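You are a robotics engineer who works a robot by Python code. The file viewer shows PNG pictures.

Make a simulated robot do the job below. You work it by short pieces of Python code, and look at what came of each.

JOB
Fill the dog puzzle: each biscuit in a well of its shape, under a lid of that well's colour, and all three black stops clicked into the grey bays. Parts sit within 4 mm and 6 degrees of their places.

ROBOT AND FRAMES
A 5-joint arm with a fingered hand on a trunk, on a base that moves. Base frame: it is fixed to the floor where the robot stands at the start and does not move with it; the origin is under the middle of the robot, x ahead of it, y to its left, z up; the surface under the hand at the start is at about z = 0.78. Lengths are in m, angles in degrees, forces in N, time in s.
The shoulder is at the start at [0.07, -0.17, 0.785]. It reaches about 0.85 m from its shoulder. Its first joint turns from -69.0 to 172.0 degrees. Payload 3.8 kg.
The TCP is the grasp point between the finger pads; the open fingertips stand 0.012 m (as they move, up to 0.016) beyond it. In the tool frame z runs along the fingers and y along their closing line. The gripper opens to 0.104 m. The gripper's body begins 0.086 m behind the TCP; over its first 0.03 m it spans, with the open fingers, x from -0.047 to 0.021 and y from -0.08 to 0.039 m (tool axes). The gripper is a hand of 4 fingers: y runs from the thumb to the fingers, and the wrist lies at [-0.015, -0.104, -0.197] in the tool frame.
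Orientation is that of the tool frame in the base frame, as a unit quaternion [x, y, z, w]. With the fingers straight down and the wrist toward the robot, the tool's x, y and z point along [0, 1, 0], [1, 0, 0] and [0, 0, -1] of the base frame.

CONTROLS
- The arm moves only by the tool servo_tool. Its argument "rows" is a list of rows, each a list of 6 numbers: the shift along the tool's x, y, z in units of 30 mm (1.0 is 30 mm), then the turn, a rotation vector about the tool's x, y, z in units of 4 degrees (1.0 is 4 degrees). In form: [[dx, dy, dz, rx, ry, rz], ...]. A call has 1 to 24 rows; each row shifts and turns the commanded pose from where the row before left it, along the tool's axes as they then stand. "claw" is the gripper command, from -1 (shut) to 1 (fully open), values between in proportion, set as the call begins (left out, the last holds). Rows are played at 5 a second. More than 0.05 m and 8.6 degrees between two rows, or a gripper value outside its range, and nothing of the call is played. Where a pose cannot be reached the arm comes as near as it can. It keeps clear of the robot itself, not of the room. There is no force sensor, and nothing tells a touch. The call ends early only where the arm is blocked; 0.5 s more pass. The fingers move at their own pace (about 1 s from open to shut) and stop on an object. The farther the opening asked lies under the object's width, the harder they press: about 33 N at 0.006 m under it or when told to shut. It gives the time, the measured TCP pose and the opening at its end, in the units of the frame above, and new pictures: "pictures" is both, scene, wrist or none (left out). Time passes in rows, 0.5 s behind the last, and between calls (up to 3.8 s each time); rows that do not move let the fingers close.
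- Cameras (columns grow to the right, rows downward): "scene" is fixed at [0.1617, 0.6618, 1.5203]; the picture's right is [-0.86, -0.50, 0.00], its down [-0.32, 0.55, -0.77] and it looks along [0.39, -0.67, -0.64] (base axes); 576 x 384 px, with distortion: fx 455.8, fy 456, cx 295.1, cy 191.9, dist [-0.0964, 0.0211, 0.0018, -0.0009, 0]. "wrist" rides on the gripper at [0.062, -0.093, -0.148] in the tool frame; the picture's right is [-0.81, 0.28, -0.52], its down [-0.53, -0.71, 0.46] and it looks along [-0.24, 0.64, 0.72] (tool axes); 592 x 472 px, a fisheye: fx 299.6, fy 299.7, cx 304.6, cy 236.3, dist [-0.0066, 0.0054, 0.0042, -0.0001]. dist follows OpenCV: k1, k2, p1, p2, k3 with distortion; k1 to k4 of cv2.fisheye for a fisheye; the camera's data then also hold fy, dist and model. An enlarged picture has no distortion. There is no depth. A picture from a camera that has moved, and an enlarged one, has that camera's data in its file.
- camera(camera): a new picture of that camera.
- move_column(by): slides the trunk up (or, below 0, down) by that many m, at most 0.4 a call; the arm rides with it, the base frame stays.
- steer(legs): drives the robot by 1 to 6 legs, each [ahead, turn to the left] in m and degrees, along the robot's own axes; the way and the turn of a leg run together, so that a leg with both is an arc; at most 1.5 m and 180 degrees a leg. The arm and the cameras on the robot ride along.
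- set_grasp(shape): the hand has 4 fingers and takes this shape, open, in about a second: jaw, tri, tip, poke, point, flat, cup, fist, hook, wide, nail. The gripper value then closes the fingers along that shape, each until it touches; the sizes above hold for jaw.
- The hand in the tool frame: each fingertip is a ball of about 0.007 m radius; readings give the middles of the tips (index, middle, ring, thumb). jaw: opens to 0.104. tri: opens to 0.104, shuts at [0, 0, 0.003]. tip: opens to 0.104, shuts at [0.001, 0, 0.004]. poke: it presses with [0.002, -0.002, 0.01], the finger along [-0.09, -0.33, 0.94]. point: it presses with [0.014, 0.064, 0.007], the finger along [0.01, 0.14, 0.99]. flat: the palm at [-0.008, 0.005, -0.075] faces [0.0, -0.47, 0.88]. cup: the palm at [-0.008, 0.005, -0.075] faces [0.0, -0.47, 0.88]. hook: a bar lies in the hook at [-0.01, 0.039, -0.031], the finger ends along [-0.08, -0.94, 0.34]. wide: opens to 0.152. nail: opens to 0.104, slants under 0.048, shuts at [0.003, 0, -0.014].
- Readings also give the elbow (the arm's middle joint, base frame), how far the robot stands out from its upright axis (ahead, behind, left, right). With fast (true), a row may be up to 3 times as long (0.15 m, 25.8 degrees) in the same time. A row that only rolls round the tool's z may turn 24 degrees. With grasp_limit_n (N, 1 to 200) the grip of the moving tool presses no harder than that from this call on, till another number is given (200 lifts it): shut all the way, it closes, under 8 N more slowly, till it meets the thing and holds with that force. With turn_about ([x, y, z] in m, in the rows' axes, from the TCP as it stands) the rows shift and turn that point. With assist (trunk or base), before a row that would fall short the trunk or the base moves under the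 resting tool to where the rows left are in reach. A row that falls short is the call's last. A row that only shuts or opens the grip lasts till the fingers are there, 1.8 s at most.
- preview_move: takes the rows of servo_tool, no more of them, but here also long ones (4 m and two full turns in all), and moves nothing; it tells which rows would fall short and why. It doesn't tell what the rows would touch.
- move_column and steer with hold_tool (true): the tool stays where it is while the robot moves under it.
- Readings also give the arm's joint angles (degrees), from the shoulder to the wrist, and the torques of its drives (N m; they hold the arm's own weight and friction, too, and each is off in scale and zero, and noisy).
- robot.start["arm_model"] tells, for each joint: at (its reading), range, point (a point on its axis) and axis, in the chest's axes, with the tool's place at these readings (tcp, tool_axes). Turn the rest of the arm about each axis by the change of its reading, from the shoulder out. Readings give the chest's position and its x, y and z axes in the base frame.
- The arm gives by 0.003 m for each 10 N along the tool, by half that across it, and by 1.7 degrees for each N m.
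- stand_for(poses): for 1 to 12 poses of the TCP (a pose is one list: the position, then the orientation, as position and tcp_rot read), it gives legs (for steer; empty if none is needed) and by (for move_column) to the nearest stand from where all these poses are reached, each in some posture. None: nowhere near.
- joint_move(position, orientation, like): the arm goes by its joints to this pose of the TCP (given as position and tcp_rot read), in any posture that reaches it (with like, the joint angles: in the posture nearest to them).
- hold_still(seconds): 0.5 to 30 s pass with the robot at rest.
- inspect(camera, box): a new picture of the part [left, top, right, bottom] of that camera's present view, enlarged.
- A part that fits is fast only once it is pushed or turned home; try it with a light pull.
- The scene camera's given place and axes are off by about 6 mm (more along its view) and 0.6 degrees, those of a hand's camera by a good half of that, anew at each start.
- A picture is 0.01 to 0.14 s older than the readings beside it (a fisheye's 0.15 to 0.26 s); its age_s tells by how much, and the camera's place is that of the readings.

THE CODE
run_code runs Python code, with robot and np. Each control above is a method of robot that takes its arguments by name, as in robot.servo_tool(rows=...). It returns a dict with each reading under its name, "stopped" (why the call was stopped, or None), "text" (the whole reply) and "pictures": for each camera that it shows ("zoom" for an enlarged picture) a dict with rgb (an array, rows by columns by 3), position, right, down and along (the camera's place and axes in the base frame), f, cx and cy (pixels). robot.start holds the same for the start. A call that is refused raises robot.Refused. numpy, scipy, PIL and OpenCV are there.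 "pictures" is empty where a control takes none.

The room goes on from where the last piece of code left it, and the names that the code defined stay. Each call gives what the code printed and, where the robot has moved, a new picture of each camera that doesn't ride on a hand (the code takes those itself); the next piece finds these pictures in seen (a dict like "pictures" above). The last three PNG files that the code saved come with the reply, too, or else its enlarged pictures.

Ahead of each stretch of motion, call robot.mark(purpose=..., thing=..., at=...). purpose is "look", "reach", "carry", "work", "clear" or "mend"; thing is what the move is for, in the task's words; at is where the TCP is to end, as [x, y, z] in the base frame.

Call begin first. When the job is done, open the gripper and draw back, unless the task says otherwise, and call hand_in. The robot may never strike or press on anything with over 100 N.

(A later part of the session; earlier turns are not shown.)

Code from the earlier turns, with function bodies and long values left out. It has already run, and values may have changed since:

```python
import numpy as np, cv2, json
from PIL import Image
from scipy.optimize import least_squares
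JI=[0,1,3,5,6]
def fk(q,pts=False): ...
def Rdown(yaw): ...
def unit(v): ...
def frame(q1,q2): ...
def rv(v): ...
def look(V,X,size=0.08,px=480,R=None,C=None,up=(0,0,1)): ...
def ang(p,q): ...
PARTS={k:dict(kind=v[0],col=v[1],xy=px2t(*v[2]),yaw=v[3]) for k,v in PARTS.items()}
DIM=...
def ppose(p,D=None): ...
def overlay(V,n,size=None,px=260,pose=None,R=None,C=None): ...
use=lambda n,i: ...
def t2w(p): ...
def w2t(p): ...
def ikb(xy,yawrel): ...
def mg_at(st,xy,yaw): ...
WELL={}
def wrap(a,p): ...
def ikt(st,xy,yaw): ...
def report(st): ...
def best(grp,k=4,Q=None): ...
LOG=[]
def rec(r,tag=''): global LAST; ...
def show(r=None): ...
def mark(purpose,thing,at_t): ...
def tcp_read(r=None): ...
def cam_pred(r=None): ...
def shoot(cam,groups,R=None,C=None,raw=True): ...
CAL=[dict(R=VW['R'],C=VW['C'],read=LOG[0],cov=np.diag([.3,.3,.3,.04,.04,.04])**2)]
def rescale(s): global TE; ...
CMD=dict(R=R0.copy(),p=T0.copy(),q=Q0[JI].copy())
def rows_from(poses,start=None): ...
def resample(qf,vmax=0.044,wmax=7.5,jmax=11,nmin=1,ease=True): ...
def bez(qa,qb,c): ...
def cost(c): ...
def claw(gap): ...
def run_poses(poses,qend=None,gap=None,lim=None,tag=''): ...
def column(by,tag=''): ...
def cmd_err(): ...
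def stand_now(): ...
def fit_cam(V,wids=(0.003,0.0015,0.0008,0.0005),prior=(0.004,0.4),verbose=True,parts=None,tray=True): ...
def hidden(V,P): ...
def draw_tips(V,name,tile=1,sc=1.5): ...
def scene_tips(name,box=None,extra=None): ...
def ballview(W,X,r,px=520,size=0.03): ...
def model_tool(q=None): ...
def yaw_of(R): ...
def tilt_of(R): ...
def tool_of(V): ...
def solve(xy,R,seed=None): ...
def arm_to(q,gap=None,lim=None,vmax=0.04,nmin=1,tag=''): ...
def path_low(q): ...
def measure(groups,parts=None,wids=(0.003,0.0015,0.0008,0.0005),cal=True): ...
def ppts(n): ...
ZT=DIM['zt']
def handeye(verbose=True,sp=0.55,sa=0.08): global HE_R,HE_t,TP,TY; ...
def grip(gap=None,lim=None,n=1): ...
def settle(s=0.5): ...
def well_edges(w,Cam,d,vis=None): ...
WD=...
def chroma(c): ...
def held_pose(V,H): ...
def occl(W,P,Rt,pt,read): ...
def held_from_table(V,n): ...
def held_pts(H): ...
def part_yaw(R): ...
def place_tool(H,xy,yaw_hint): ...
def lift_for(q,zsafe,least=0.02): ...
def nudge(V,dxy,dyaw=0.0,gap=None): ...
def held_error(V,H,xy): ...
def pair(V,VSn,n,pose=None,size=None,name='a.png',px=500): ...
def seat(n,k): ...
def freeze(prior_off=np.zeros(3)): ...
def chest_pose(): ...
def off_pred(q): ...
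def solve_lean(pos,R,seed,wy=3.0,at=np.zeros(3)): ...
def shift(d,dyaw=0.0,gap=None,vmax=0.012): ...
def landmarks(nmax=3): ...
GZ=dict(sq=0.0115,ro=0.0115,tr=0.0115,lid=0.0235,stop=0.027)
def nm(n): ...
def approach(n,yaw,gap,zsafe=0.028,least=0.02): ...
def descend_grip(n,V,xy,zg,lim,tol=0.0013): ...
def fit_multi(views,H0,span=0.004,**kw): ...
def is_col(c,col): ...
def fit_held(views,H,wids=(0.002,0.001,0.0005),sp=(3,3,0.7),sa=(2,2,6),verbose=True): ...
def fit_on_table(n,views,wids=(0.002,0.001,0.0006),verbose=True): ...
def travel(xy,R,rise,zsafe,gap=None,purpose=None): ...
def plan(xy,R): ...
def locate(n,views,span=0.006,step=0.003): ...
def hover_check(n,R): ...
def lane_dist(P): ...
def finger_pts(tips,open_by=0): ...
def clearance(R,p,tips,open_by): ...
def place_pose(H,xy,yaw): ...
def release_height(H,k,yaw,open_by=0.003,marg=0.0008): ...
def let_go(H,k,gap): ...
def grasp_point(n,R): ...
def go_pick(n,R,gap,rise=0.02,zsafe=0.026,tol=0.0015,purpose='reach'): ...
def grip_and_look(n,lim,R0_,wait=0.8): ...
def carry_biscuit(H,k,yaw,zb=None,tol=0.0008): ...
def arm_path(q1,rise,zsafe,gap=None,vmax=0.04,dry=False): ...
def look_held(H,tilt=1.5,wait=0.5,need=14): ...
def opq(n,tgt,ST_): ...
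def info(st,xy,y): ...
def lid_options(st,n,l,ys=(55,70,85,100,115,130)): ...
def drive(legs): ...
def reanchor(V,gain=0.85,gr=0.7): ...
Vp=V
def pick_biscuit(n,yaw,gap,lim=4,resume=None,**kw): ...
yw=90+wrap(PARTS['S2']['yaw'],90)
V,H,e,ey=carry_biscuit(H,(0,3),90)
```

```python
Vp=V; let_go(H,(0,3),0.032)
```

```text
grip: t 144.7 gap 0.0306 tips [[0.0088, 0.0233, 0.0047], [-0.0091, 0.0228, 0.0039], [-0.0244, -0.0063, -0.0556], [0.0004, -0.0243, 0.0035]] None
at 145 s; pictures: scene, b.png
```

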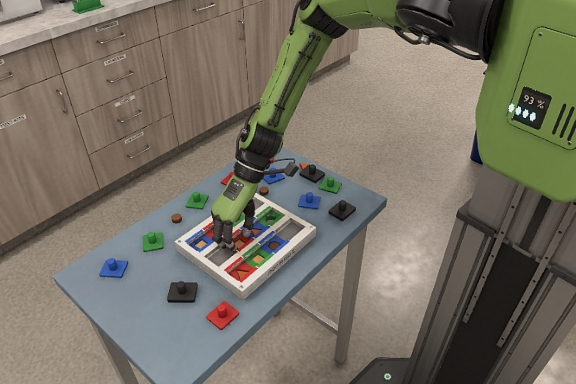

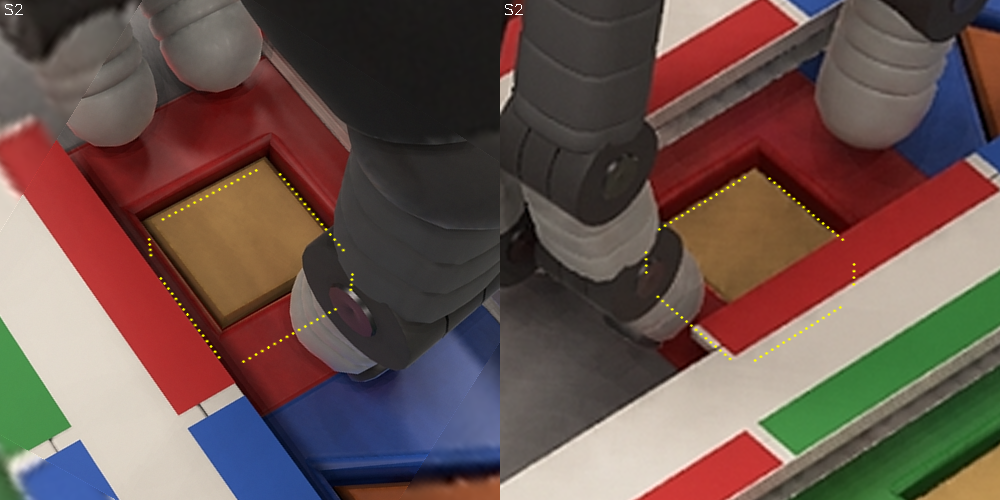

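```python
reanchor(Vp,0.4,0.3)
V,H=pick_biscuit('C1',80,None,rise=0.018); reanchor(V,0.6,0.5)
print([(y,round(release_height(H,(0,1),y,0.004)*1000,1)) for y in range(70,111,5)])
V,H,e,ey=carry_biscuit(H,(0,1),88,release_height(H,(0,1),88,0.004,0.0005))
```

```text
re-anchored by [0.3 0.5 1.7] [0.18 0.16 0.18] left [ 0.  -0.  -0.1  0.1  0.1  0. ]
path rows 8 extra 0.00 lean 4.9
cam fit wrist n 737 tray 438 ['B1', 'G1', 'G2', 'K1', 'R3'] res 0.065 shift [ 0.53  0.38 -0.13  0.2   0.05  0.02] sd [0.18 0.2  0.16 0.05 0.04 0.02]
tool [158.6  54.2  76.7] yaw 82.57 tilt [-0.49  0.61] | vs model [-20.9   0.7  -8.8] [-0.49  0.62  2.57] | vs reading [0.4 0.9 0.1]
   C1 wrist [29] moved [ 0.25 -0.09 -0.  ] res 0.05
to go [20.6 -0.5] in tool axes [-20.5   2.1]
cam fit wrist n 663 tray 287 ['B1', 'G1', 'G2', 'K1', 'R3'] res 0.066 shift [-0.9   0.85 -0.4   0.04  0.05 -0.04] sd [0.1  0.09 0.13 0.04 0.03 0.02]
tool [173.8  53.  -16.7] yaw 82.42 tilt [ 0.77 -2.58] | vs model [-21.1  -0.1  -9.6] [-0.66  0.76  2.58] | vs reading [-1.   0.9 -0.4]
   C1 wrist [12] moved [ 0.15 -0.    0.  ] res 0.01
to go [5.4 0.7] in tool axes [-5.3  1.4]
cam fit wrist n 653 tray 277 ['B1', 'G1', 'G2', 'K1', 'R3'] res 0.074 shift [-0.04  1.01 -0.97  0.16  0.01 -0.08] sd [0.11 0.1  0.13 0.04 0.04 0.02]
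tool [177.8  53.1 -16.4] yaw 82.40 tilt [ 1.35 -3.3 ] | vs model [-21.7  -0.5 -10. ] [-0.47  0.93  2.59] | vs reading [ 0.1  1.3 -0.7]
   C1 wrist [15] moved [ 0.11 -0.07  0.  ] res 0.03
to go [1.4 0.5] in tool axes [-1.3  0.7]
grip: t 152.7 gap 0.015 tips [[0.0088, 0.0136, 0.0045], [-0.0087, 0.0152, 0.0042], [-0.0251, -0.0073, -0.0578], [-0.0001, -0.0179, 0.0029]] None
cam fit wrist n 657 tray 277 ['B1', 'G1', 'G2', 'K1', 'R3'] res 0.074 shift [ 0.53  0.55 -1.    0.27  0.11  0.07] sd [0.11 0.1  0.14 0.04 0.04 0.02]
tool [178.   52.9 -16.4] yaw 82.44 tilt [ 1.36 -3.31] | vs model [-21.5  -0.7 -10. ] [-0.47  0.91  2.63] | vs reading [ 0.2  1.3 -0.7]
gap 0.0149 [[0.0081, 0.0144, 0.004], [-0.0087, 0.0152, 0.0042], [-0.0001, -0.0179, 0.0029]]
held C1 n [26, 25] good 45 res 0.036 t [-0.38 -0.09 11.22] change [-0.08 -1.64  0.11  0.06 -0.05 -0.19] sd [0.15 0.17 0.2  0.91 0.85 5.92]
re-anchored by [-2.6 20.6 -9.6] [0.86 0.59 2.63] left [ 0.2 -0.2 -0.3  0.3  0.2  0.1]
[(70, np.float64(0.0)), (75, np.float64(-0.7)), (80, np.float64(-1.0)), (85, np.float64(-1.0)), (90, np.float64(-0.7)), (95, np.float64(-0.7)), (100, np.float64(-1.0)), (105, np.float64(-1.0)), (110, np.float64(-0.2))]
yaw 88.0 release at -1.2
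cam fit wrist n 745 tray 369 ['B3', 'C3', 'G2', 'K1', 'K3', 'R1', 'R3'] res 0.078 shift [-0.4  -0.99 -1.09  0.15 -0.17 -0.09] sd [0.16 0.12 0.15 0.03 0.04 0.02]
tool [ -0.2 -83.5  31.3] yaw 88.70 tilt [-0.54 -0.22] | vs model [-8.1 -5.1 -0.5] [-0.54 -0.21  0.71] | vs reading [ 0.2 -0.7 -0.7]
held C1 n [27, 17] good 42 res 0.047 t [-0.6  -0.   11.19] change [-0.22  0.09 -0.03  0.52  0.26 -0.08] sd [0.15 0.17 0.21 1.31 1.26 2.99]
part [  0.45 -83.61  20.15] to go [-0.45  5.04] yaw 0.00 tilt [3.1 2.8]
cam fit wrist n 688 tray 371 ['B3', 'C3', 'G2', 'K1', 'K3', 'R1', 'R3'] res 0.063 shift [-0.39 -1.18 -0.42 -0.05 -0.06  0.17] sd [0.14 0.12 0.13 0.03 0.03 0.02]
tool [  0.3 -79.9  10. ] yaw 89.07 tilt [-0.12 -0.76] | vs model [-7.3 -5.3 -0.5] [-0.23 -0.58  1.09] | vs reading [-0.5 -1.1 -0.4]
held C1 n [27, 17] good 42 res 0.070 t [-0.62  0.   11.19] change [-0.02  0.01 -0.01  0.39  0.23 -0.05] sd [0.17 0.18 0.22 1.27 1.26 2.99]
part [  1.05 -79.9   -1.22] to go [-1.05  1.33] yaw 0.00 tilt [2.8 2.8]
clearance -0.2 gap 0.0171
at 161 s; pictures: scene, a.png
```

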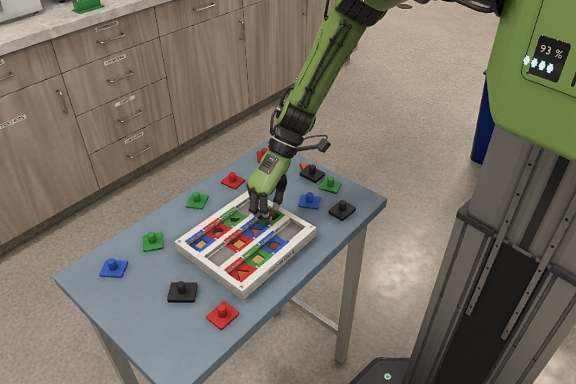

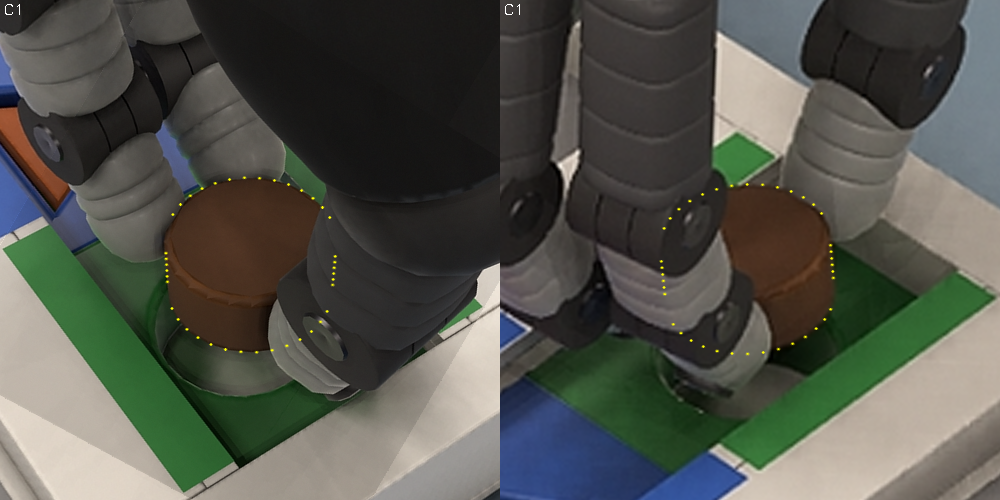

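```python
for L in LOG[-22:]:
    print(L['tag'],L['t'],L.get('by'),L['position'],np.array(L['joint angles'])[JI],{k:v for k,v in L.items() if k not in LOG[0] and k not in('cmd','by')})
R0t=tool_of([c for c in CAL if c['read']['tag']=='hold' and abs(c['read']['t']-153.5)<.2][0])[0]; print(tilt_of(R0t),yaw_of(R0t))
```

```text
140.4 None [0.6156, 0.1311, 0.8386] [-55.7  61.8  88.5   6.2  56.7] {"joints allow a turn about the tool's z of": [0.0, 0.0]}
hold 140.9 None [0.6154, 0.1311, 0.8386] [-55.7  61.8  88.5   6.2  56.7] {}
 141.4 None [0.6143, 0.1297, 0.8383] [-55.7  61.8  88.2   6.4  56.7] {"joints allow a turn about the tool's z of": [0.0, 0.0]}
 142.4 -0.02687099083239073 [0.6136, 0.1305, 0.812] [-55.6  61.6  88.3   6.3  56.5] {}
hold 142.9 None [0.6138, 0.13, 0.8117] [-55.6  61.6  88.2   6.4  56.5] {}
grip 144.7 None [0.614, 0.1301, 0.8116] [-55.6  61.5  88.2   6.4  56.5] {"joints allow a turn about the tool's z of": [0.0, 0.0]}
hold 145.2 None [0.614, 0.1301, 0.8116] [-55.6  61.5  88.2   6.4  56.5] {}
 147.1 None [0.7752, 0.1344, 0.886] [-53.7  77.3  65.1  24.9  78.1] {'out of reach, approached as far as the arm can': "row 7 (row 7: the arm can't take that pose from this posture; short by 0.014 m and 1.0 degrees)", "joints allow a turn about the tool's z of": [0.0, 0.0]}
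hold 147.6 None [0.7748, 0.1347, 0.886] [-53.7  77.4  65.2  24.9  78.1] {}
 148.5 None [0.7912, 0.1316, 0.8854] [-51.3  75.5  63.1  24.3  74.5] {"joints allow a turn about the tool's z of": [0.0, 0.0]}
 150.0 -0.09266056479192683 [0.7912, 0.1309, 0.7931] [-51.4  75.7  63.1  24.3  74.7] {}
hold 150.6 None [0.7909, 0.1309, 0.7931] [-51.4  75.6  63.1  24.3  74.6] {}
 151.1 None [0.7937, 0.1302, 0.7937] [-50.5  75.   62.4  24.6  73.6] {"joints allow a turn about the tool's z of": [0.0, 0.0]}
hold 151.6 None [0.7938, 0.1302, 0.7937] [-50.6  75.   62.4  24.6  73.7] {}
grip 152.7 None [0.7941, 0.1299, 0.7938] [-50.6  75.   62.3  24.6  73.6] {"joints allow a turn about the tool's z of": [0.0, 0.0]}
hold 153.5 None [0.7939, 0.1299, 0.7937] [-50.6  75.   62.3  24.6  73.6] {}
 155.8 0.16638807501092348 [0.7949, 0.1303, 0.9594] [-50.7  74.9  62.8  23.8  73.5] {}
 158.0 None [0.5964, 0.0258, 0.841] [-56.4  49.9  74.   20.2  45.3] {"joints allow a turn about the tool's z of": [0.0, 0.0]}
hold 158.5 None [0.5964, 0.0259, 0.8414] [-56.4  49.9  74.   20.2  45.4] {}
 159.1 None [0.5976, 0.0302, 0.8402] [-56.1  49.9  74.2  20.1  44.7] {"joints allow a turn about the tool's z of": [0.0, 0.0]}
 160.1 -0.02138834633445323 [0.598, 0.0297, 0.8199] [-55.9  49.7  73.9  20.2  44.5] {}
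hold 160.6 None [0.5982, 0.0297, 0.8198] [-55.9  49.6  73.9  20.1  44.5] {}
[ 1.3577 -3.3143] 82.43617852248397
at 161 s; pictures: none, as the robot has not moved
```

```python
def preview_ok(poses):
    rows=rows_from(poses)[:24]; r=robot.preview_move(rows=rows); return ('would fall short' not in r), r.get('would fall short')
def run_poses(poses,qend=None,gap=None,lim=None,tag=''):
    if len(poses)>1:
        ok,why=preview_ok(poses); assert ok,why
    rows=rows_from(poses); kw={}
    if gap is not None: kw['claw']=claw(gap)
    if lim is not None: kw['grasp_limit_n']=lim
    for i in range(0,len(rows),24):
        r=rec(robot.servo_tool(rows=rows[i:i+24],**kw),tag); kw={}
        if r['stopped'] or any('out of reach' in k for k in r): print('STOPPED',r['text']); raise RuntimeError('stopped')
    CMD['p'],CMD['R']=poses[-1][0].copy(),poses[-1][1].copy()
    if qend is not None: CMD['q']=np.array(qend[:5])
    LAST['cmd']=(CMD['R'].copy(),CMD['p'].copy())
    return r
def go_pick(n,R,gap,rise=0.02,zsafe=0.026,tol=0.0012,purpose='reach'):
    xy=grasp_point(n,R); zg=ZT+GZ[PARTS[n]['kind']]
    travel(xy,R,rise,zsafe,gap,(purpose,nm(n),np.r_[xy,zg])); V,e=hover_check(n,R); assert np.linalg.norm(e)<0.007,'far off'
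    if np.linalg.norm(e)>tol: shift(np.r_[0.85*e,0])
    column(zg-V['pt'][2]); return V
reanchor(V,1,1); H['R0']=R0t; k=(0,1)
for y in(84,88,92,96):
    R,p=place_pose(H,WELL[k]['c'],y); q,z=plan(p[:2],R); zb=release_height(H,k,y,0.004,0.0005); print(y,np.round(q,1),'z',round(z,4),'want',round(p[2]+zb,4),'zb',zb,np.round(tilt_of(R),1))
print(V['pt'])
```

```text
re-anchored by [-6.2  6.9 -1. ] [-0.61  0.15  1.09] left [ 0.1 -0.1 -0.5  0.6  0.4  0.4]
84 [-49.   42.4  67.3  19.8  39.8] z -0.0245 want 0.0114 zb 0.0002647198604665297 [ 1.4 -3.3]
88 [-51.7  44.9  69.8  21.   39.3] z -0.0108 want 0.0114 zb 0.0002647198604665297 [ 1.7 -3.2]
92 [-54.   47.4  71.7  22.5  38.5] z 0.0016 want 0.0114 zb 0.0002647198604665297 [ 1.9 -3. ]
96 [-56.2  49.8  73.1  24.2  37.7] z 0.0128 want 0.0114 zb 0.0002647198604665297 [ 2.1 -2.9]
[ 0.0003 -0.0799  0.01  ]
at 161 s; pictures: none, as the robot has not moved
```

```python
R,p=place_pose(H,WELL[k]['c'],95.5); mark('mend','round biscuit',p+[0,0,0.0003]); q,z=plan(p[:2],R); print(z); arm_to(q,vmax=0.012,nmin=3)
V,H=look_held(H); e,ey,z=held_error(V,H,WELL[k]['c']); print('clearance %.1f'%(1000*clearance(V['Rt'],V['pt'],LAST['fingertips'],0.004)),'gap',LAST['finger_gap'])
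```

```text
0.011492031172787076
cam fit wrist n 721 tray 366 ['B3', 'C3', 'G2', 'K1', 'K3', 'R1', 'R3'] res 0.069 shift [ 0.3   0.59 -0.34  0.08 -0.15 -0.07] sd [0.14 0.12 0.15 0.03 0.04 0.02]
tool [ -1.9 -78.6  11.8] yaw 95.30 tilt [ 1.79 -2.71] | vs model [-0.7  0.4  0.3] [-0.28  0.22 -0.19] | vs reading [ 0.8  0.7 -0. ]
held C1 n [27, 13] good 37 res 0.056 t [-0.6   0.   11.21] change [ 0.02 -0.    0.02  0.45  0.08 -0.09] sd [0.16 0.2  0.24 1.28 1.29 2.99]
part [ -0.73 -78.2    0.6 ] to go [ 0.73 -0.36] yaw 0.00 tilt [0.6 1.8]
clearance 1.2 gap 0.0171
at 162 s; pictures: scene, a.png
```

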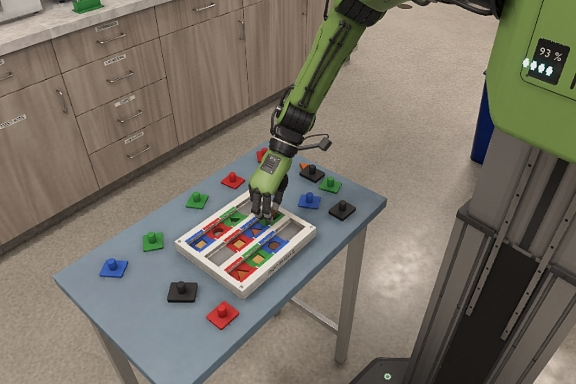

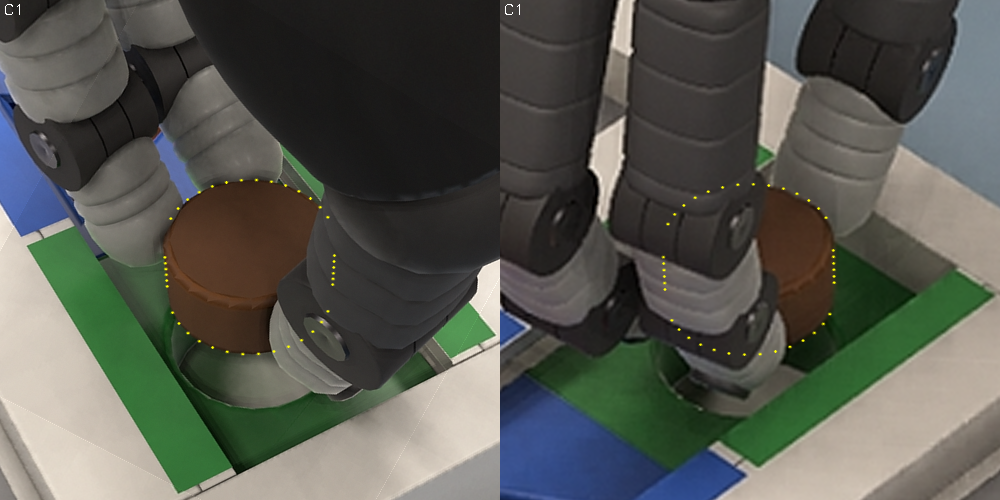

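```python
Vp=V; let_go(H,(0,1),0.027)
```

```text
grip: t 163.7 gap 0.0271 tips [[0.0091, 0.0214, 0.0034], [-0.009, 0.0209, 0.0041], [-0.0252, -0.0071, -0.0558], [-0.0016, -0.0227, 0.0026]] None
at 164 s; pictures: scene, b.png
```

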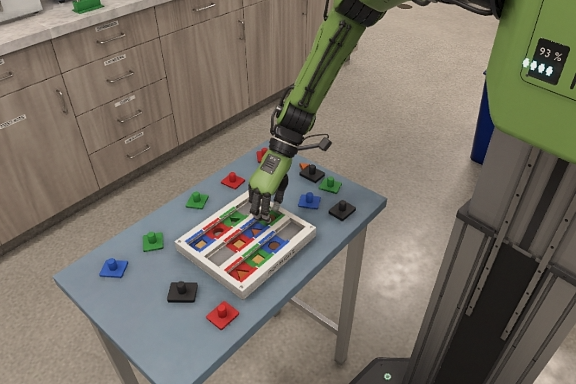

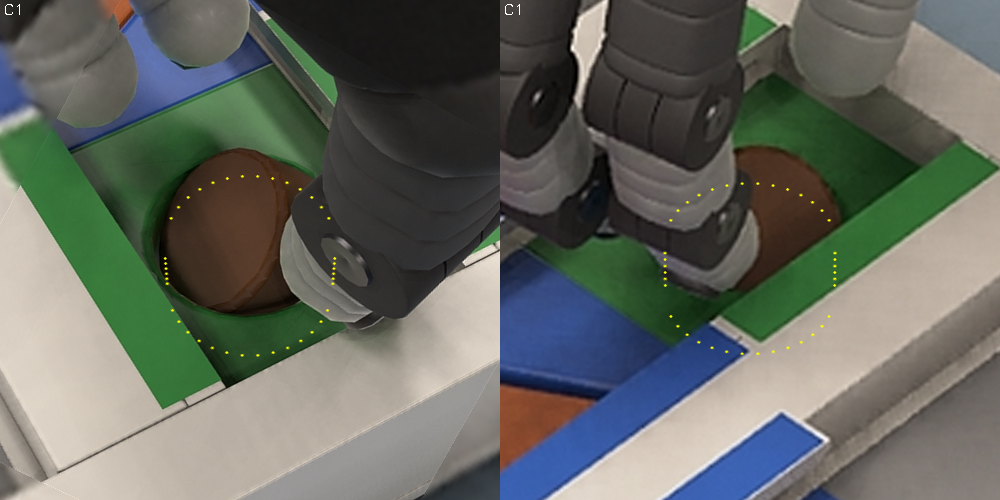

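```python
settle(0.5); c3=np.r_[WELL[0,1]['c'],-0.014]
V=measure([(c3,98)]+landmarks()); VSn=shoot('scene',[(c3,96)],raw=False)
def disc_overlay(W,R,c,px=700,size=0.05):
    im,pr=look(W,c3,size,px); im=np.clip(im*1.5,0,255).astype(np.uint8); th=np.linspace(0,2*np.pi,48,endpoint=False)
    for z,col in((DIM['roH']/2,(255,255,0)),(-DIM['roH']/2,(0,255,255))):
        for u in pr(c+np.c_[DIM['roR']*np.cos(th),DIM['roR']*np.sin(th),z+0*th]@R.T): cv2.circle(im,(int(u[0]),int(u[1])),1,col,-1)
    return im
Rb=rv([0,-25,0]); cb=np.r_[WELL[0,1]['c'],-0.0148]
Image.fromarray(np.hstack([disc_overlay(W,Rb,cb) for W in(V,VSn)])).save('a.png')
```

```text
cam fit wrist n 718 tray 366 ['B3', 'C3', 'G2', 'K1', 'K3', 'R1', 'R3'] res 0.067 shift [ 0.5   0.58 -0.39  0.07 -0.14 -0.09] sd [0.14 0.11 0.15 0.03 0.04 0.02]
tool [ -1.8 -78.6  11.7] yaw 95.28 tilt [ 1.78 -2.69] | vs model [-0.6  0.4  0.2] [-0.28  0.24 -0.21] | vs reading [ 1.   0.7 -0.1]
at 165 s; pictures: scene, a.png
```

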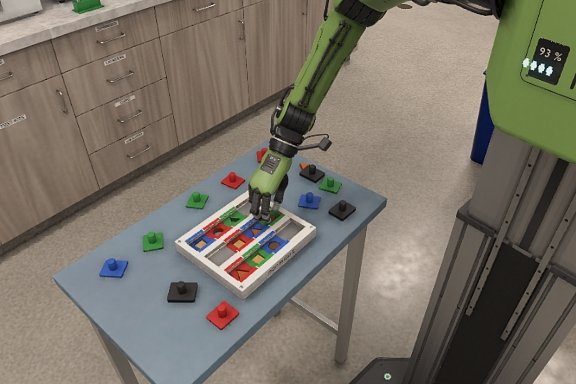

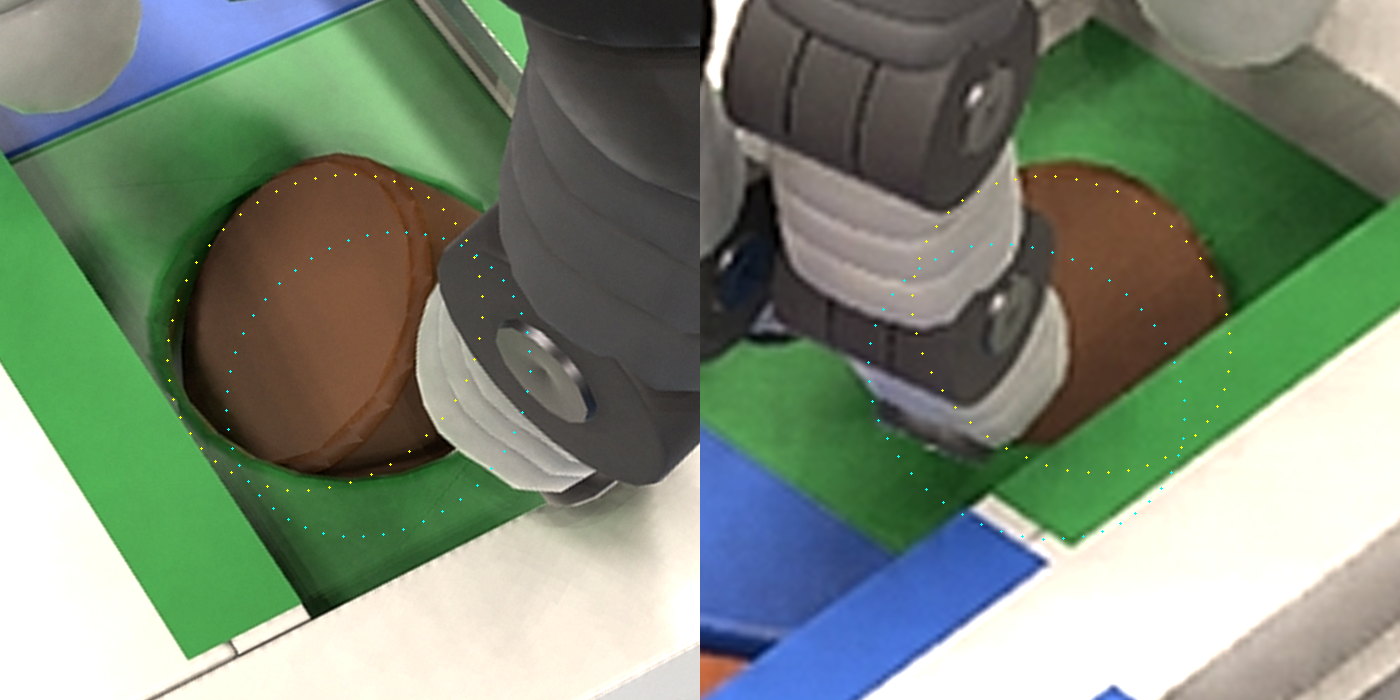

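```python
pw=np.array([(335,155),(375,170),(410,205),(430,255),(425,310),(410,365),(385,415),(340,455),(290,165),(250,190),(215,235),(190,290),(182,350)],float)
ps=np.array([(330,168),(370,160),(420,172),(470,205),(505,250),(530,300)],float)
prw=look(V,c3,0.05,700)[1]; prs=look(VSn,c3,0.05,700)[1]; th=np.linspace(0,2*np.pi,720)
def rim(x,z=DIM['roH']/2-0.0007,r=0.0117): return x[:3]/1000+np.c_[r*np.cos(th),r*np.sin(th),z+0*th]@rv([x[3],x[4],0]).T
def f(x):
    P=rim(x); return np.r_[[np.linalg.norm(prw(P)-u,axis=1).min() for u in pw],[np.linalg.norm(prs(P)-u,axis=1).min() for u in ps]]
r=least_squares(f,np.r_[cb*1000,-10,-35],diff_step=None,x_scale=[1,1,1,5,5]); x=r.x; print(x,np.round(r.fun,1))
Rb=rv([x[3],x[4],0]); cb=x[:3]/1000; print('normal',Rb[:,2],'tilt',np.degrees(np.arccos(Rb[2,2])))
for z in(DIM['roH']/2,-DIM['roH']/2):
    P=rim(x,z,DIM['roR']); print('high',(P[P[:,2].argmax()]-np.r_[WELL[0,1]['c'],0])*1000,'low',(P[P[:,2].argmin()]-np.r_[WELL[0,1]['c'],0])*1000)
Image.fromarray(np.hstack([disc_overlay(W,Rb,cb) for W in(V,VSn)])).save('a.png')
```

```text
[ -0.4973 -78.3479 -11.9072  -9.0516 -43.18  ] [1.  2.4 0.4 3.8 0.7 0.8 1.4 2.6 0.7 1.8 0.5 0.4 2.7 1.  1.6 0.8 2.1 1.9 5.1]
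normal [-0.6813  0.1428  0.7179] tilt 44.11853325542423
high [ 4.3072 -0.8287  0.1235] low [-12.4176   2.6994 -16.4514]
high [11.4124 -2.3181 -7.363 ] low [ -5.3124   1.21   -23.9379]
at 165 s; pictures: a.png
```

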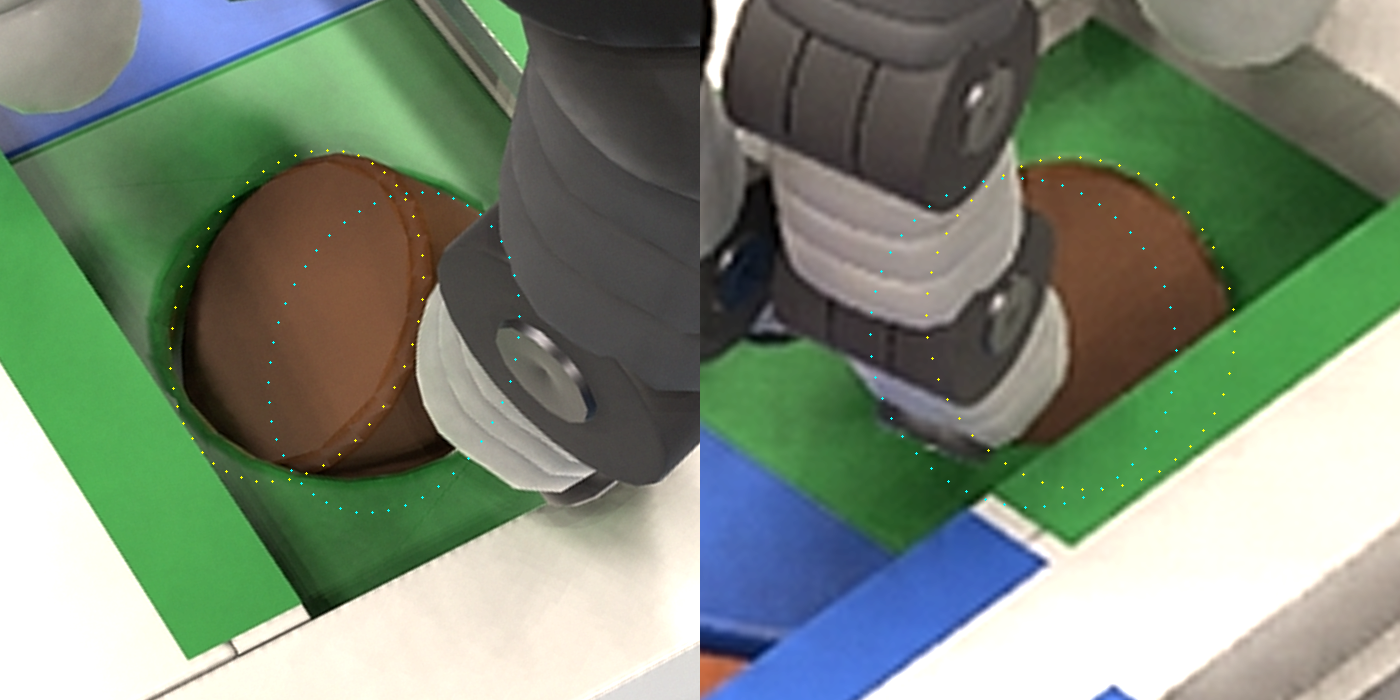

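```python
reanchor(V,0.9,0.7); TH=np.array([-0.0003,-0.0226,0.0028]); Rm,pm=model_tool(); print('thumb now',(pm+Rm@TH)*1000)
way=[((-2.2,-95,10.0),94),((-2.2,-84,10.5),92),((-2.2,-78.2,9.0),90.5),((-1.5,-78.2,5.5),90),((0.8,-78.6,3.2),92),((3.0,-79,1.2),94),((4.8,-79.4,-0.7),96),((5.8,-79.6,-2.0),97)]
Q=[CMD['q']]
for P,y in way:
    q=solve_lean(np.array(P)/1000,Rdown(y),Q[-1],at=TH); Q.append(q); R,p=model_tool(q)
    print(P,np.round(q,1),'yaw %.1f'%yaw_of(R),np.round(tilt_of(R),1),'clear %.1f'%(1000*clearance(R,p,LAST['fingertips'],0)),np.round((np.array(LAST['fingertips'])[:2]@R.T+p)*1000,1).tolist())
print(preview_ok([fk(q) for q in Q[1:]]))
```

```text
re-anchored by [0.3 0.9 0.3] [ 0.2   0.31 -0.21] left [-0.   0.   0.  -0.1 -0.  -0. ]
thumb now [   0.8558 -100.9786    8.2393]
(-2.2, -95, 10.0) [-56.3  50.2  75.   21.6  40.3] yaw 93.9 [ 1.3 -1.9] clear 3.7 [[-14.5, -51.7, 10.0], [3.6, -51.0, 9.9]]
(-2.2, -84, 10.5) [-55.5  50.5  76.2  19.2  42.6] yaw 91.9 [ 1.1 -1.5] clear 4.7 [[-13.0, -40.3, 10.5], [5.1, -40.2, 10.2]]
(-2.2, -78.2, 9.0) [-54.8  50.3  76.5  17.8  43.6] yaw 90.4 [ 1.1 -1.4] clear 3.9 [[-11.9, -34.3, 9.0], [6.2, -34.6, 8.7]]
(-1.5, -78.2, 5.5) [-54.   49.4  75.7  17.9  43. ] yaw 89.9 [ 1.4 -1.8] clear 2.1 [[-10.8, -34.2, 5.7], [7.3, -34.7, 5.5]]
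(0.8, -78.6, 3.2) [-53.4  48.8  74.5  19.3  40. ] yaw 91.8 [ 2.2 -3.1] clear 1.7 [[-9.9, -34.9, 3.7], [8.2, -34.8, 4.0]]
(3.0, -79, 1.2) [-52.9  48.2  73.5  20.6  37.1] yaw 93.8 [ 3.1 -4.5] clear 1.8 [[-9.2, -35.7, 2.0], [8.9, -35.0, 2.7]]
(4.8, -79.4, -0.7) [-52.4  47.6  72.7  21.7  34.2] yaw 95.7 [ 3.8 -5.9] clear 1.6 [[-8.8, -36.5, 0.2], [9.2, -35.3, 1.4]]
(5.8, -79.6, -2.0) [-52.1  47.3  72.2  22.2  32.6] yaw 96.7 [ 4.2 -6.6] clear 1.3 [[-8.5, -37.0, -1.1], [9.5, -35.4, 0.4]]
(True, None)
at 165 s; pictures: scene
```

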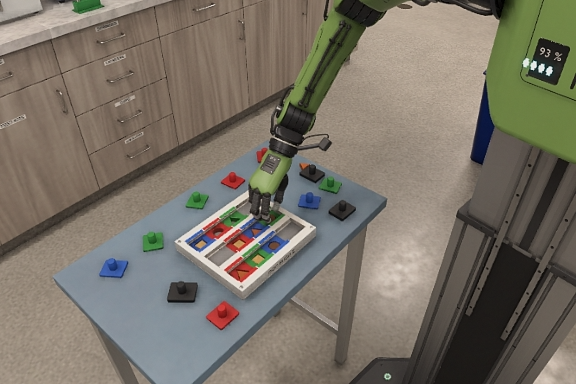

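```python
mark('mend','round biscuit',model_tool(Q[-1])[1])
run_poses([fk(q) for q in Q[1:]],Q[-1]); settle(); show(); print(LAST['fingertips'])
V=measure([(c3,98)]+landmarks()); VSn=shoot('scene',[(c3,96)],raw=False); print('thumb',(V['pt']+V['Rt']@np.array(LAST['fingertips'][3]))*1000)
Image.fromarray(np.hstack([disc_overlay(W,np.eye(3),np.r_[WELL[0,1]['c'],WD['zb']+.0052]) for W in(V,VSn)])).save('a.png')
```

```text
t 167.2 stop None pos [0.6024, 0.057, 0.8142] rv [-2.24 -8.32 86.87] gap 0.0221 q [-51.7, 47.2, 0.0, 72.1, 0.0, 22.6, 33.1] chest [0.1014, 0.0722, 1.4219]
[[0.0091, 0.0214, 0.0034], [-0.009, 0.0209, 0.0041], [-0.0249, -0.007, -0.0554], [0.0011, -0.0142, 0.0034]]
cam fit wrist n 577 tray 392 ['B3', 'G2', 'K1', 'R1', 'R3'] res 0.064 shift [-1.09 -1.28 -0.78  0.03 -0.24 -0.01] sd [0.12 0.11 0.14 0.03 0.03 0.02]
tool [  0.  -52.4   4.4] yaw 96.49 tilt [ 4.82 -6.41] | vs model [-2.5  5.1  2.3] [ 0.61  0.23 -0.19] | vs reading [-0.5 -1.2 -0.4]
thumb [  0.9332 -66.2544  -0.1513]
at 167 s; pictures: scene, a.png
```

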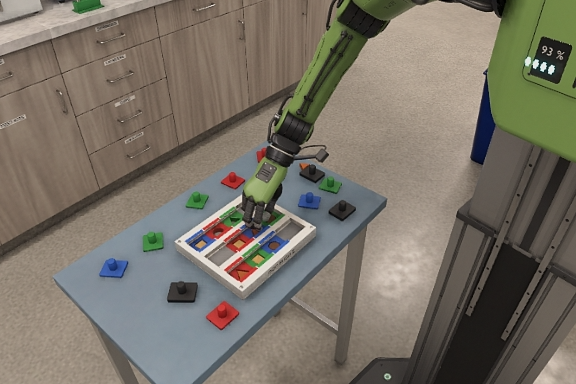

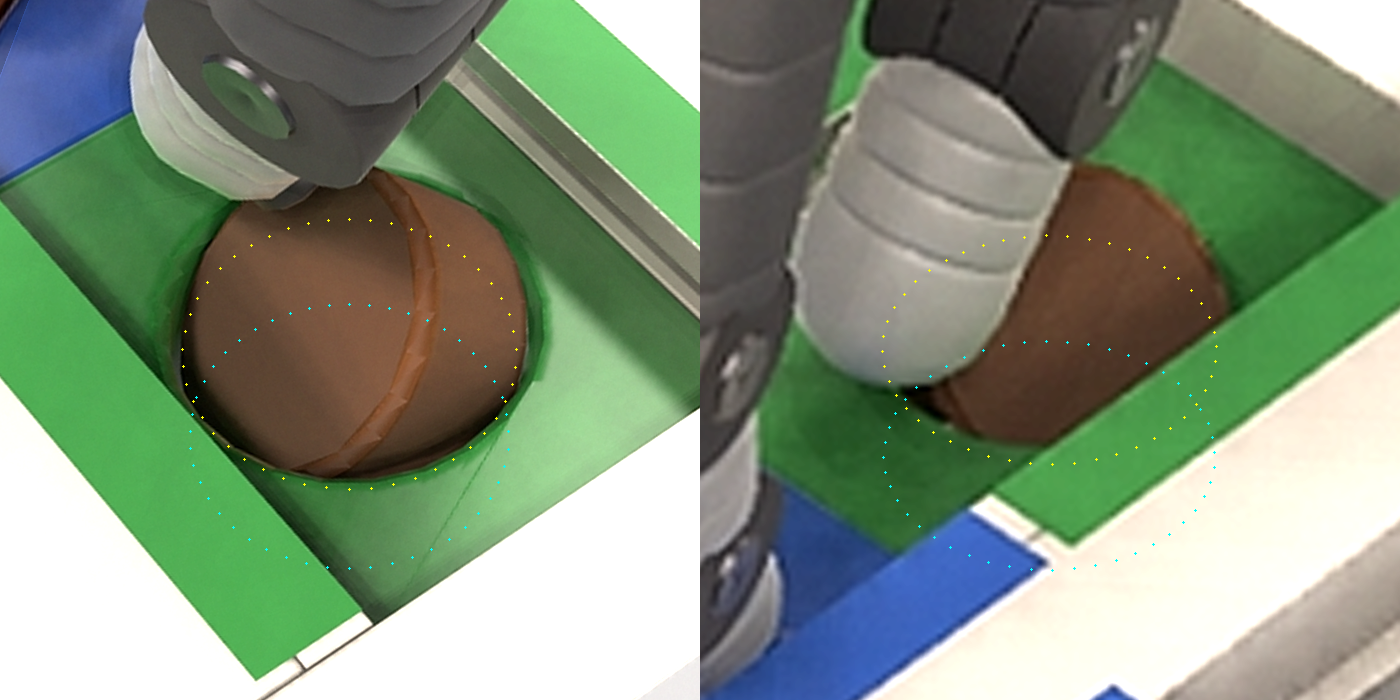

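```python
def jac(q,at=np.zeros(3)):
    Rc,_=chest_pose(); f=lambda q:(lambda p,R:Rc@(p+R@at))(*fk(q)); return np.array([(f(q+np.eye(5)[j]*.01)-f(q))/np.radians(.01) for j in range(5)]).T
for L in LOG[-6:]: print(L['tag'],L['t'],np.array(L['joint torques'])[JI],np.array(L['joint angles'])[JI])
# gravity model for the torque readings from all free poses so far
def gfeat(q):
    p,R,pts=fk(q,True); out=[]
    def bodies(q):
        p,R,pts=fk(q,True); return np.array([pts[2][2],pts[3][2],(p+R@[0,0,-.1])[2],(R@[1,0,0])[2],(R@[0,1,0])[2],frame(np.array(q[0]),np.array(q[1]))[2][2]])
    return np.array([(bodies(q+np.eye(5)[j]*.01)-bodies(q))/np.radians(.01) for j in range(5)])
FREE=[L for L in LOG[4:-2] if L['tag']=='hold']
Xg=np.array([gfeat(np.array(L['joint angles'])[JI]) for L in FREE]); Yg=np.array([np.array(L['joint torques'])[JI] for L in FREE])
A=np.concatenate([Xg,np.tile(np.eye(5),(len(Xg),1,1))],2); cg=np.linalg.lstsq(A.reshape(-1,11),Yg.ravel(),rcond=None)[0]; sdg=(Yg-A@cg).std(0); print(np.round(cg,2),sdg)
def force(L=None,at=np.zeros(3)):
    L=L or LAST; q=np.array(L['joint angles'])[JI]; dt=np.array(L['joint torques'])[JI]-np.c_[gfeat(q),np.eye(5)]@cg
    return -np.linalg.lstsq(jac(q,at).T/sdg[:,None],dt/sdg,rcond=None)[0]
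for L in LOG[-5:]: print(L['t'],np.round(force(L,TH),1))
```

```text
hold 162.2 [-5.34  6.47  1.31  0.4   0.32] [-56.3  50.   73.5  23.6  38.6]
grip 163.7 [-5.5   6.3   1.31  0.38  0.31] [-56.3  50.   73.5  23.6  38.6]
hold 164.2 [-5.45  6.28  1.18  0.37  0.32] [-56.3  50.   73.5  23.6  38.6]
hold 164.7 [-5.41  6.36  1.31  0.39  0.32] [-56.3  50.   73.5  23.6  38.6]
 166.7 [-7.41  5.52 -1.25 -1.78 -0.09] [-52.   47.4  72.5  22.1  33.3]
hold 167.2 [-9.58  5.86 -1.95 -2.14 -0.06] [-51.7  47.2  72.1  22.6  33.1]
[43.01 -0.53 14.41 -0.07 -0.9  -2.48  3.34 -3.24  0.74 -0.32  0.22] [0.6912 0.7303 0.1778 0.2092 0.0386]
163.7 [-0.3  0.4 -3.9]
164.2 [-0.3  0.7 -4.1]
164.7 [-0.3  0.4 -4.1]
166.7 [-5.   1.3 11.5]
167.2 [-4.5  4.6  7.8]
at 167 s; pictures: none, as the robot has not moved
```

```python
back=[Q[6],Q[4],Q[3],solve_lean(np.array([-2.2,-78.2,14])/1000,Rdown(90),Q[3],at=TH)]
run_poses([fk(q) for q in back],back[-1]); settle(); show(); print(LAST['fingertips'])
V=measure([(c3,98)]+landmarks()); VSn=shoot('scene',[(c3,96)],raw=False); print('thumb',(V['pt']+V['Rt']@np.array(LAST['fingertips'][3]))*1000)
Image.fromarray(np.hstack([disc_overlay(W,Rb,cb) for W in(V,VSn)])).save('a.png')
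```

```text
t 169.1 stop None pos [0.5996, 0.0534, 0.8269] rv [ 0.   -0.88 80.71] gap 0.027 q [-55.6, 51.4, 0.0, 77.2, 0.0, 17.6, 45.6] chest [0.1034, 0.0694, 1.4224]
[[0.0091, 0.0214, 0.0034], [-0.009, 0.0209, 0.0041], [-0.0249, -0.007, -0.0554], [-0.0005, -0.0207, 0.0033]]
cam fit wrist n 624 tray 392 ['B3', 'C3', 'G2', 'K1', 'K3', 'R1', 'R3'] res 0.057 shift [-1.42 -0.73 -0.   -0.1  -0.15 -0.05] sd [0.13 0.11 0.13 0.03 0.03 0.02]
tool [ -2.6 -56.2  17.5] yaw 89.90 tilt [ 0.52 -0.68] | vs model [-0.1 -0.6  0.6] [ 0.17 -0.25 -0.08] | vs reading [-0.9 -1.  -0. ]
thumb [ -2.0751 -76.8446  14.013 ]
at 169 s; pictures: scene, a.png
```

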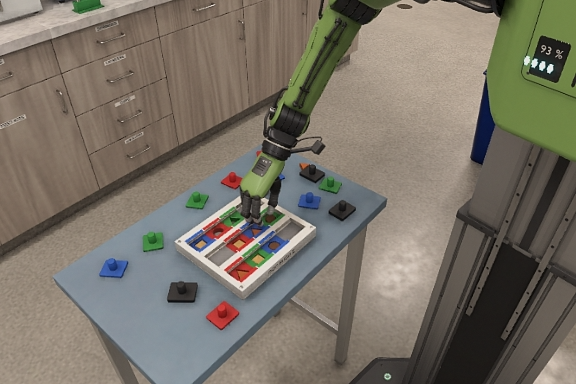

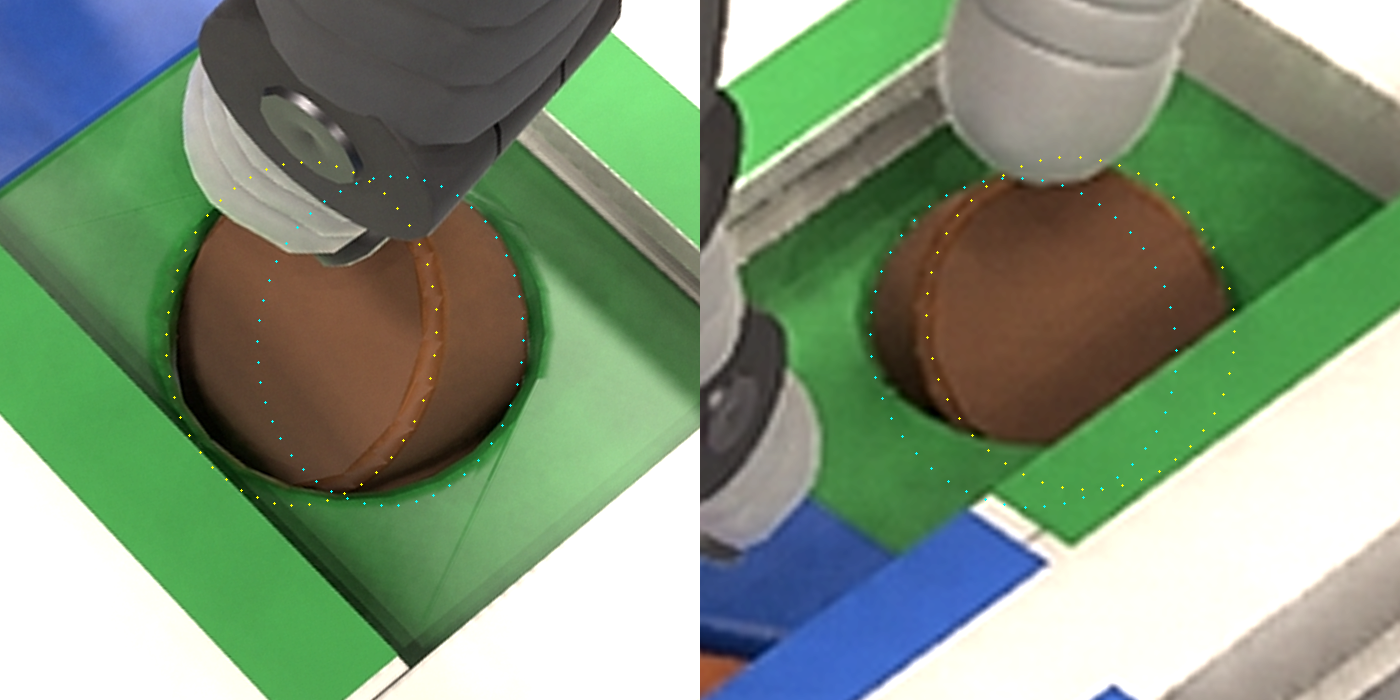

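```python
prw=look(V,c3,0.05,700)[1]; prs=look(VSn,c3,0.05,700)[1]
sets=[(prw,'top',[(437,255),(443,310),(435,370),(412,425),(380,462)]),(prw,'in',[(418,250),(423,320),(405,395),(375,440),(330,474)]),(prw,'bot',[(470,205),(505,245),(526,300),(527,350)]),
      (prs,'top',[(290,180),(245,215),(220,270),(215,330),(228,390),(410,167),(465,200),(505,250),(528,300)]),(prs,'bot',[(215,210),(185,250),(168,300),(175,360)])]
def f(x):
    Hh=x[5]/1000; rr=dict(top=(Hh/2-.0008,.0119),bot=(-Hh/2,.0119)); rr['in']=(Hh/2,.0111)
    return np.array([np.linalg.norm(pr(rim(x,*rr[k]))-u,axis=1).min() for pr,k,us in sets for u in np.array(us,float)])
r=least_squares(f,np.r_[cb*1000,-9,-43,10.3],x_scale=[1,1,1,5,5,1]); x=r.x; print(x,np.round(r.fun,1))
Rb=rv([x[3],x[4],0]); cb=x[:3]/1000; Hb=x[5]/1000; print('normal',Rb[:,2],'tilt',np.degrees(np.arccos(Rb[2,2])),'centre',(cb-np.r_[WELL[0,1]['c'],0])*1000)
for z in(Hb/2,-Hb/2):
    P=rim(x,z,DIM['roR'])-np.r_[WELL[0,1]['c'],0]; k=P[:,2]<-.0115; print('high',P[P[:,2].argmax()]*1000,'low',P[P[:,2].argmin()]*1000,'widest in the well %.2f'%(1000*np.hypot(P[k,0],P[k,1]).max()))
def closest(P):
    l=(P-cb)@Rb; rr=np.hypot(l[0],l[1]); return cb+Rb@np.r_[l[:2]*min(1,.0119/rr),np.clip(l[2],-Hb/2,Hb/2-.0003)]
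SH=np.array([[.0075,.0068,.004],[-.0088,.0068,.004],[0,-.0072,.003]]); RR=[.0067,.0067,.0073]
for yw in(90,100):
  for dx,dy in((0,0),(1,0),(1,-2),(1.5,-3),(1.5,-5),(0,-3)):
    o=[]
    for t,r_ in zip(SH,RR):
        P=np.r_[WELL[0,1]['c']+np.array([dx,dy])/1000,0]+Rdown(yw)@t
        for z in np.arange(.02,-.01,-.0001):
            c=closest(P+[0,0,z])
            if np.linalg.norm(P+[0,0,z]-c)<r_: break
        o.append('z%5.1f at %s n %s'%(z*1000,np.round((c[:2]-WELL[0,1]['c'])*1000,1),np.round(unit(P+[0,0,z]-c)[:2],2)))
    print(yw,dx,dy,o,'rail %.1f'%(1000*clearance(Rdown(yw),np.r_[WELL[0,1]['c']+np.array([dx,dy])/1000,.002],[SH[0],SH[1],[0,0,-.05],SH[2]],0)))
```

```text
[ -0.2072 -78.2712 -11.8944 -12.4005 -40.945   10.7693] [2.8 1.  1.  1.6 0.1 2.6 2.1 2.2 2.9 2.2 3.  1.4 1.7 1.6 3.4 0.1 2.1 2.7 0.1 2.1 3.3 2.7 3.2 5.3 3.4 1.8 6.5]
normal [-0.65    0.1969  0.7339] tilt 42.781628126448226 centre [ -0.2072   0.2929 -11.8944]
high [ 4.6444 -1.2143  0.1434] low [-12.0744   3.8704 -16.0281] widest in the well 13.41
high [11.6449 -3.3345 -7.7607] low [ -5.0738   1.7503 -23.9322] widest in the well 13.08
90 0 0 ['z -0.1 at [-3.2  5.5] n [-0.65  0.2 ]', 'z  8.2 at [5.5 4.6] n [0.5  0.33]', 'z  8.8 at [ 2.3 -6.2] n [-0.32 -0.14]'] rail 1.8
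90 1 0 ['z  0.8 at [-2.2  5.5] n [-0.65  0.2 ]', 'z  7.5 at [5.5 4.7] n [0.65 0.31]', 'z  9.1 at [ 2.6 -5.8] n [-0.22 -0.19]'] rail 0.8
90 1 -2 ['z  1.3 at [-2.2  3.5] n [-0.65  0.2 ]', 'z  8.2 at [5.5 3.4] n [0.64 0.21]', 'z  8.5 at [ 1.9 -6.7] n [-0.13 -0.35]'] rail 0.8
90 1.5 -3 ['z  2.0 at [-1.7  2.5] n [-0.65  0.2 ]', 'z  8.0 at [5.5 2.8] n [0.71 0.14]', 'z  8.1 at [ 1.7 -7. ] n [-0.03 -0.45]'] rail 0.3
90 1.5 -5 ['z  2.6 at [-1.7  0.5] n [-0.65  0.2 ]', 'z  8.2 at [5.4 1.6] n [0.73 0.03]', 'z  6.9 at [ 0.9 -7.7] n [ 0.08 -0.61]'] rail 0.3
90 0 -3 ['z  0.7 at [-3.2  2.5] n [-0.65  0.2 ]', 'z  9.1 at [5.5 2.7] n [0.5  0.17]', 'z  8.0 at [ 1.3 -7.4] n [-0.17 -0.38]'] rail 1.8
100 0 0 ['z -0.7 at [-4.3  4.1] n [-0.65  0.2 ]', 'z  8.3 at [5.4 5.5] n [0.32 0.41]', 'z  9.2 at [ 2.7 -5.7] n [-0.2 -0.2]'] rail 1.5
100 1 0 ['z  0.2 at [-3.2  4.1] n [-0.65  0.2 ]', 'z  7.8 at [5.4 5.5] n [0.47 0.4 ]', 'z  9.3 at [ 2.9 -5.3] n [-0.09 -0.24]'] rail 2.3
100 1 -2 ['z  0.8 at [-3.2  2.1] n [-0.65  0.2 ]', 'z  8.6 at [5.5 4.2] n [0.45 0.3 ]', 'z  8.7 at [ 2.3 -6.3] n [-0.   -0.39]'] rail 2.3
100 1.5 -3 ['z  1.5 at [-2.7  1.1] n [-0.65  0.2 ]', 'z  8.7 at [5.5 3.6] n [0.52 0.24]', 'z  8.2 at [ 2.  -6.6] n [ 0.1  -0.48]'] rail 1.8
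100 1.5 -5 ['z  2.0 at [-2.7 -0.9] n [-0.65  0.2 ]', 'z  9.1 at [5.5 2.3] n [0.53 0.14]', 'z  6.8 at [ 1.3 -7.4] n [ 0.2  -0.64]'] rail 1.8
100 0 -3 ['z  0.1 at [-4.3  1.1] n [-0.65  0.2 ]', 'z  9.4 at [5.5 3.5] n [0.29 0.26]', 'z  8.2 at [ 1.7 -7. ] n [-0.06 -0.43]'] rail 1.5
at 169 s; pictures: none, as the robot has not moved
```

```python
reanchor(V,0.7,0.6); xy=WELL[0,1]['c']+[0.0,-0.0024]; q,z=plan(xy,Rdown(99)); print(z,path_low(q)); assert path_low(q)>0.013
mark('mend','round biscuit',np.r_[xy,0.001]); arm_to(q,gap=0.0,lim=25,vmax=0.015,nmin=4); settle(0.8)
V=measure([(c3,98)]+landmarks()); print(LAST['fingertips'],'to go',(xy-V['pt'][:2])*1000); F0=force(); print(F0)
tips=np.array(LAST['fingertips'])[[0,1,3]]
for t,r_ in zip(tips,RR):
    P=V['pt']*[1,1,0]+V['Rt']@t
    for z in np.arange(.02,-.01,-.0001):
        c=closest(P+[0,0,z])
        if np.linalg.norm(P+[0,0,z]-c)<r_: break
    print('z%5.1f at %s n %s'%(z*1000,np.round((c[:2]-WELL[0,1]['c'])*1000,1),np.round(unit(P+[0,0,z]-c)[:2],2)))
print('rail',clearance(V['Rt'],V['pt']*[1,1,0]+[0,0,.002],LAST['fingertips'],0))
```

```text
re-anchored by [-0.9  0.   0.1] [-0.22 -0.2  -0.08] left [ 0.1 -0.1 -0.3  0.3  0.3  0.3]
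0.03399271746466392 0.01715086684524636
cam fit wrist n 741 tray 365 ['B3', 'C3', 'G2', 'K1', 'K3', 'R1', 'R3'] res 0.073 shift [-1.09 -1.97  0.17  0.09 -0.09 -0.02] sd [0.16 0.13 0.15 0.03 0.04 0.02]
tool [ -0.2 -81.2  34.4] yaw 98.98 tilt [-0.08  0.23] | vs model [-0.3 -0.6  0.4] [-0.09  0.24 -0.02] | vs reading [-0.8 -1.8  0.4]
[[0.0101, 0.001, 0.0031], [-0.0096, -0.0021, 0.001], [-0.0247, -0.0069, -0.0599], [0.0013, 0.0004, -0.0002]] to go [0.2058 0.2836]
[-0.8653 -0.3774 -3.1276]
z -0.9 at [-6.  -4.6] n [-0.65  0.2 ]
z  5.2 at [ 5.  -1.7] n [ 0.69 -0.24]
z  4.3 at [ 3.2 -3.9] n [-0.65  0.2 ]
rail -8.241737229319236e-06
at 171 s; pictures: scene, 772_zoom.png, 773_zoom.png, 774_zoom.png
```

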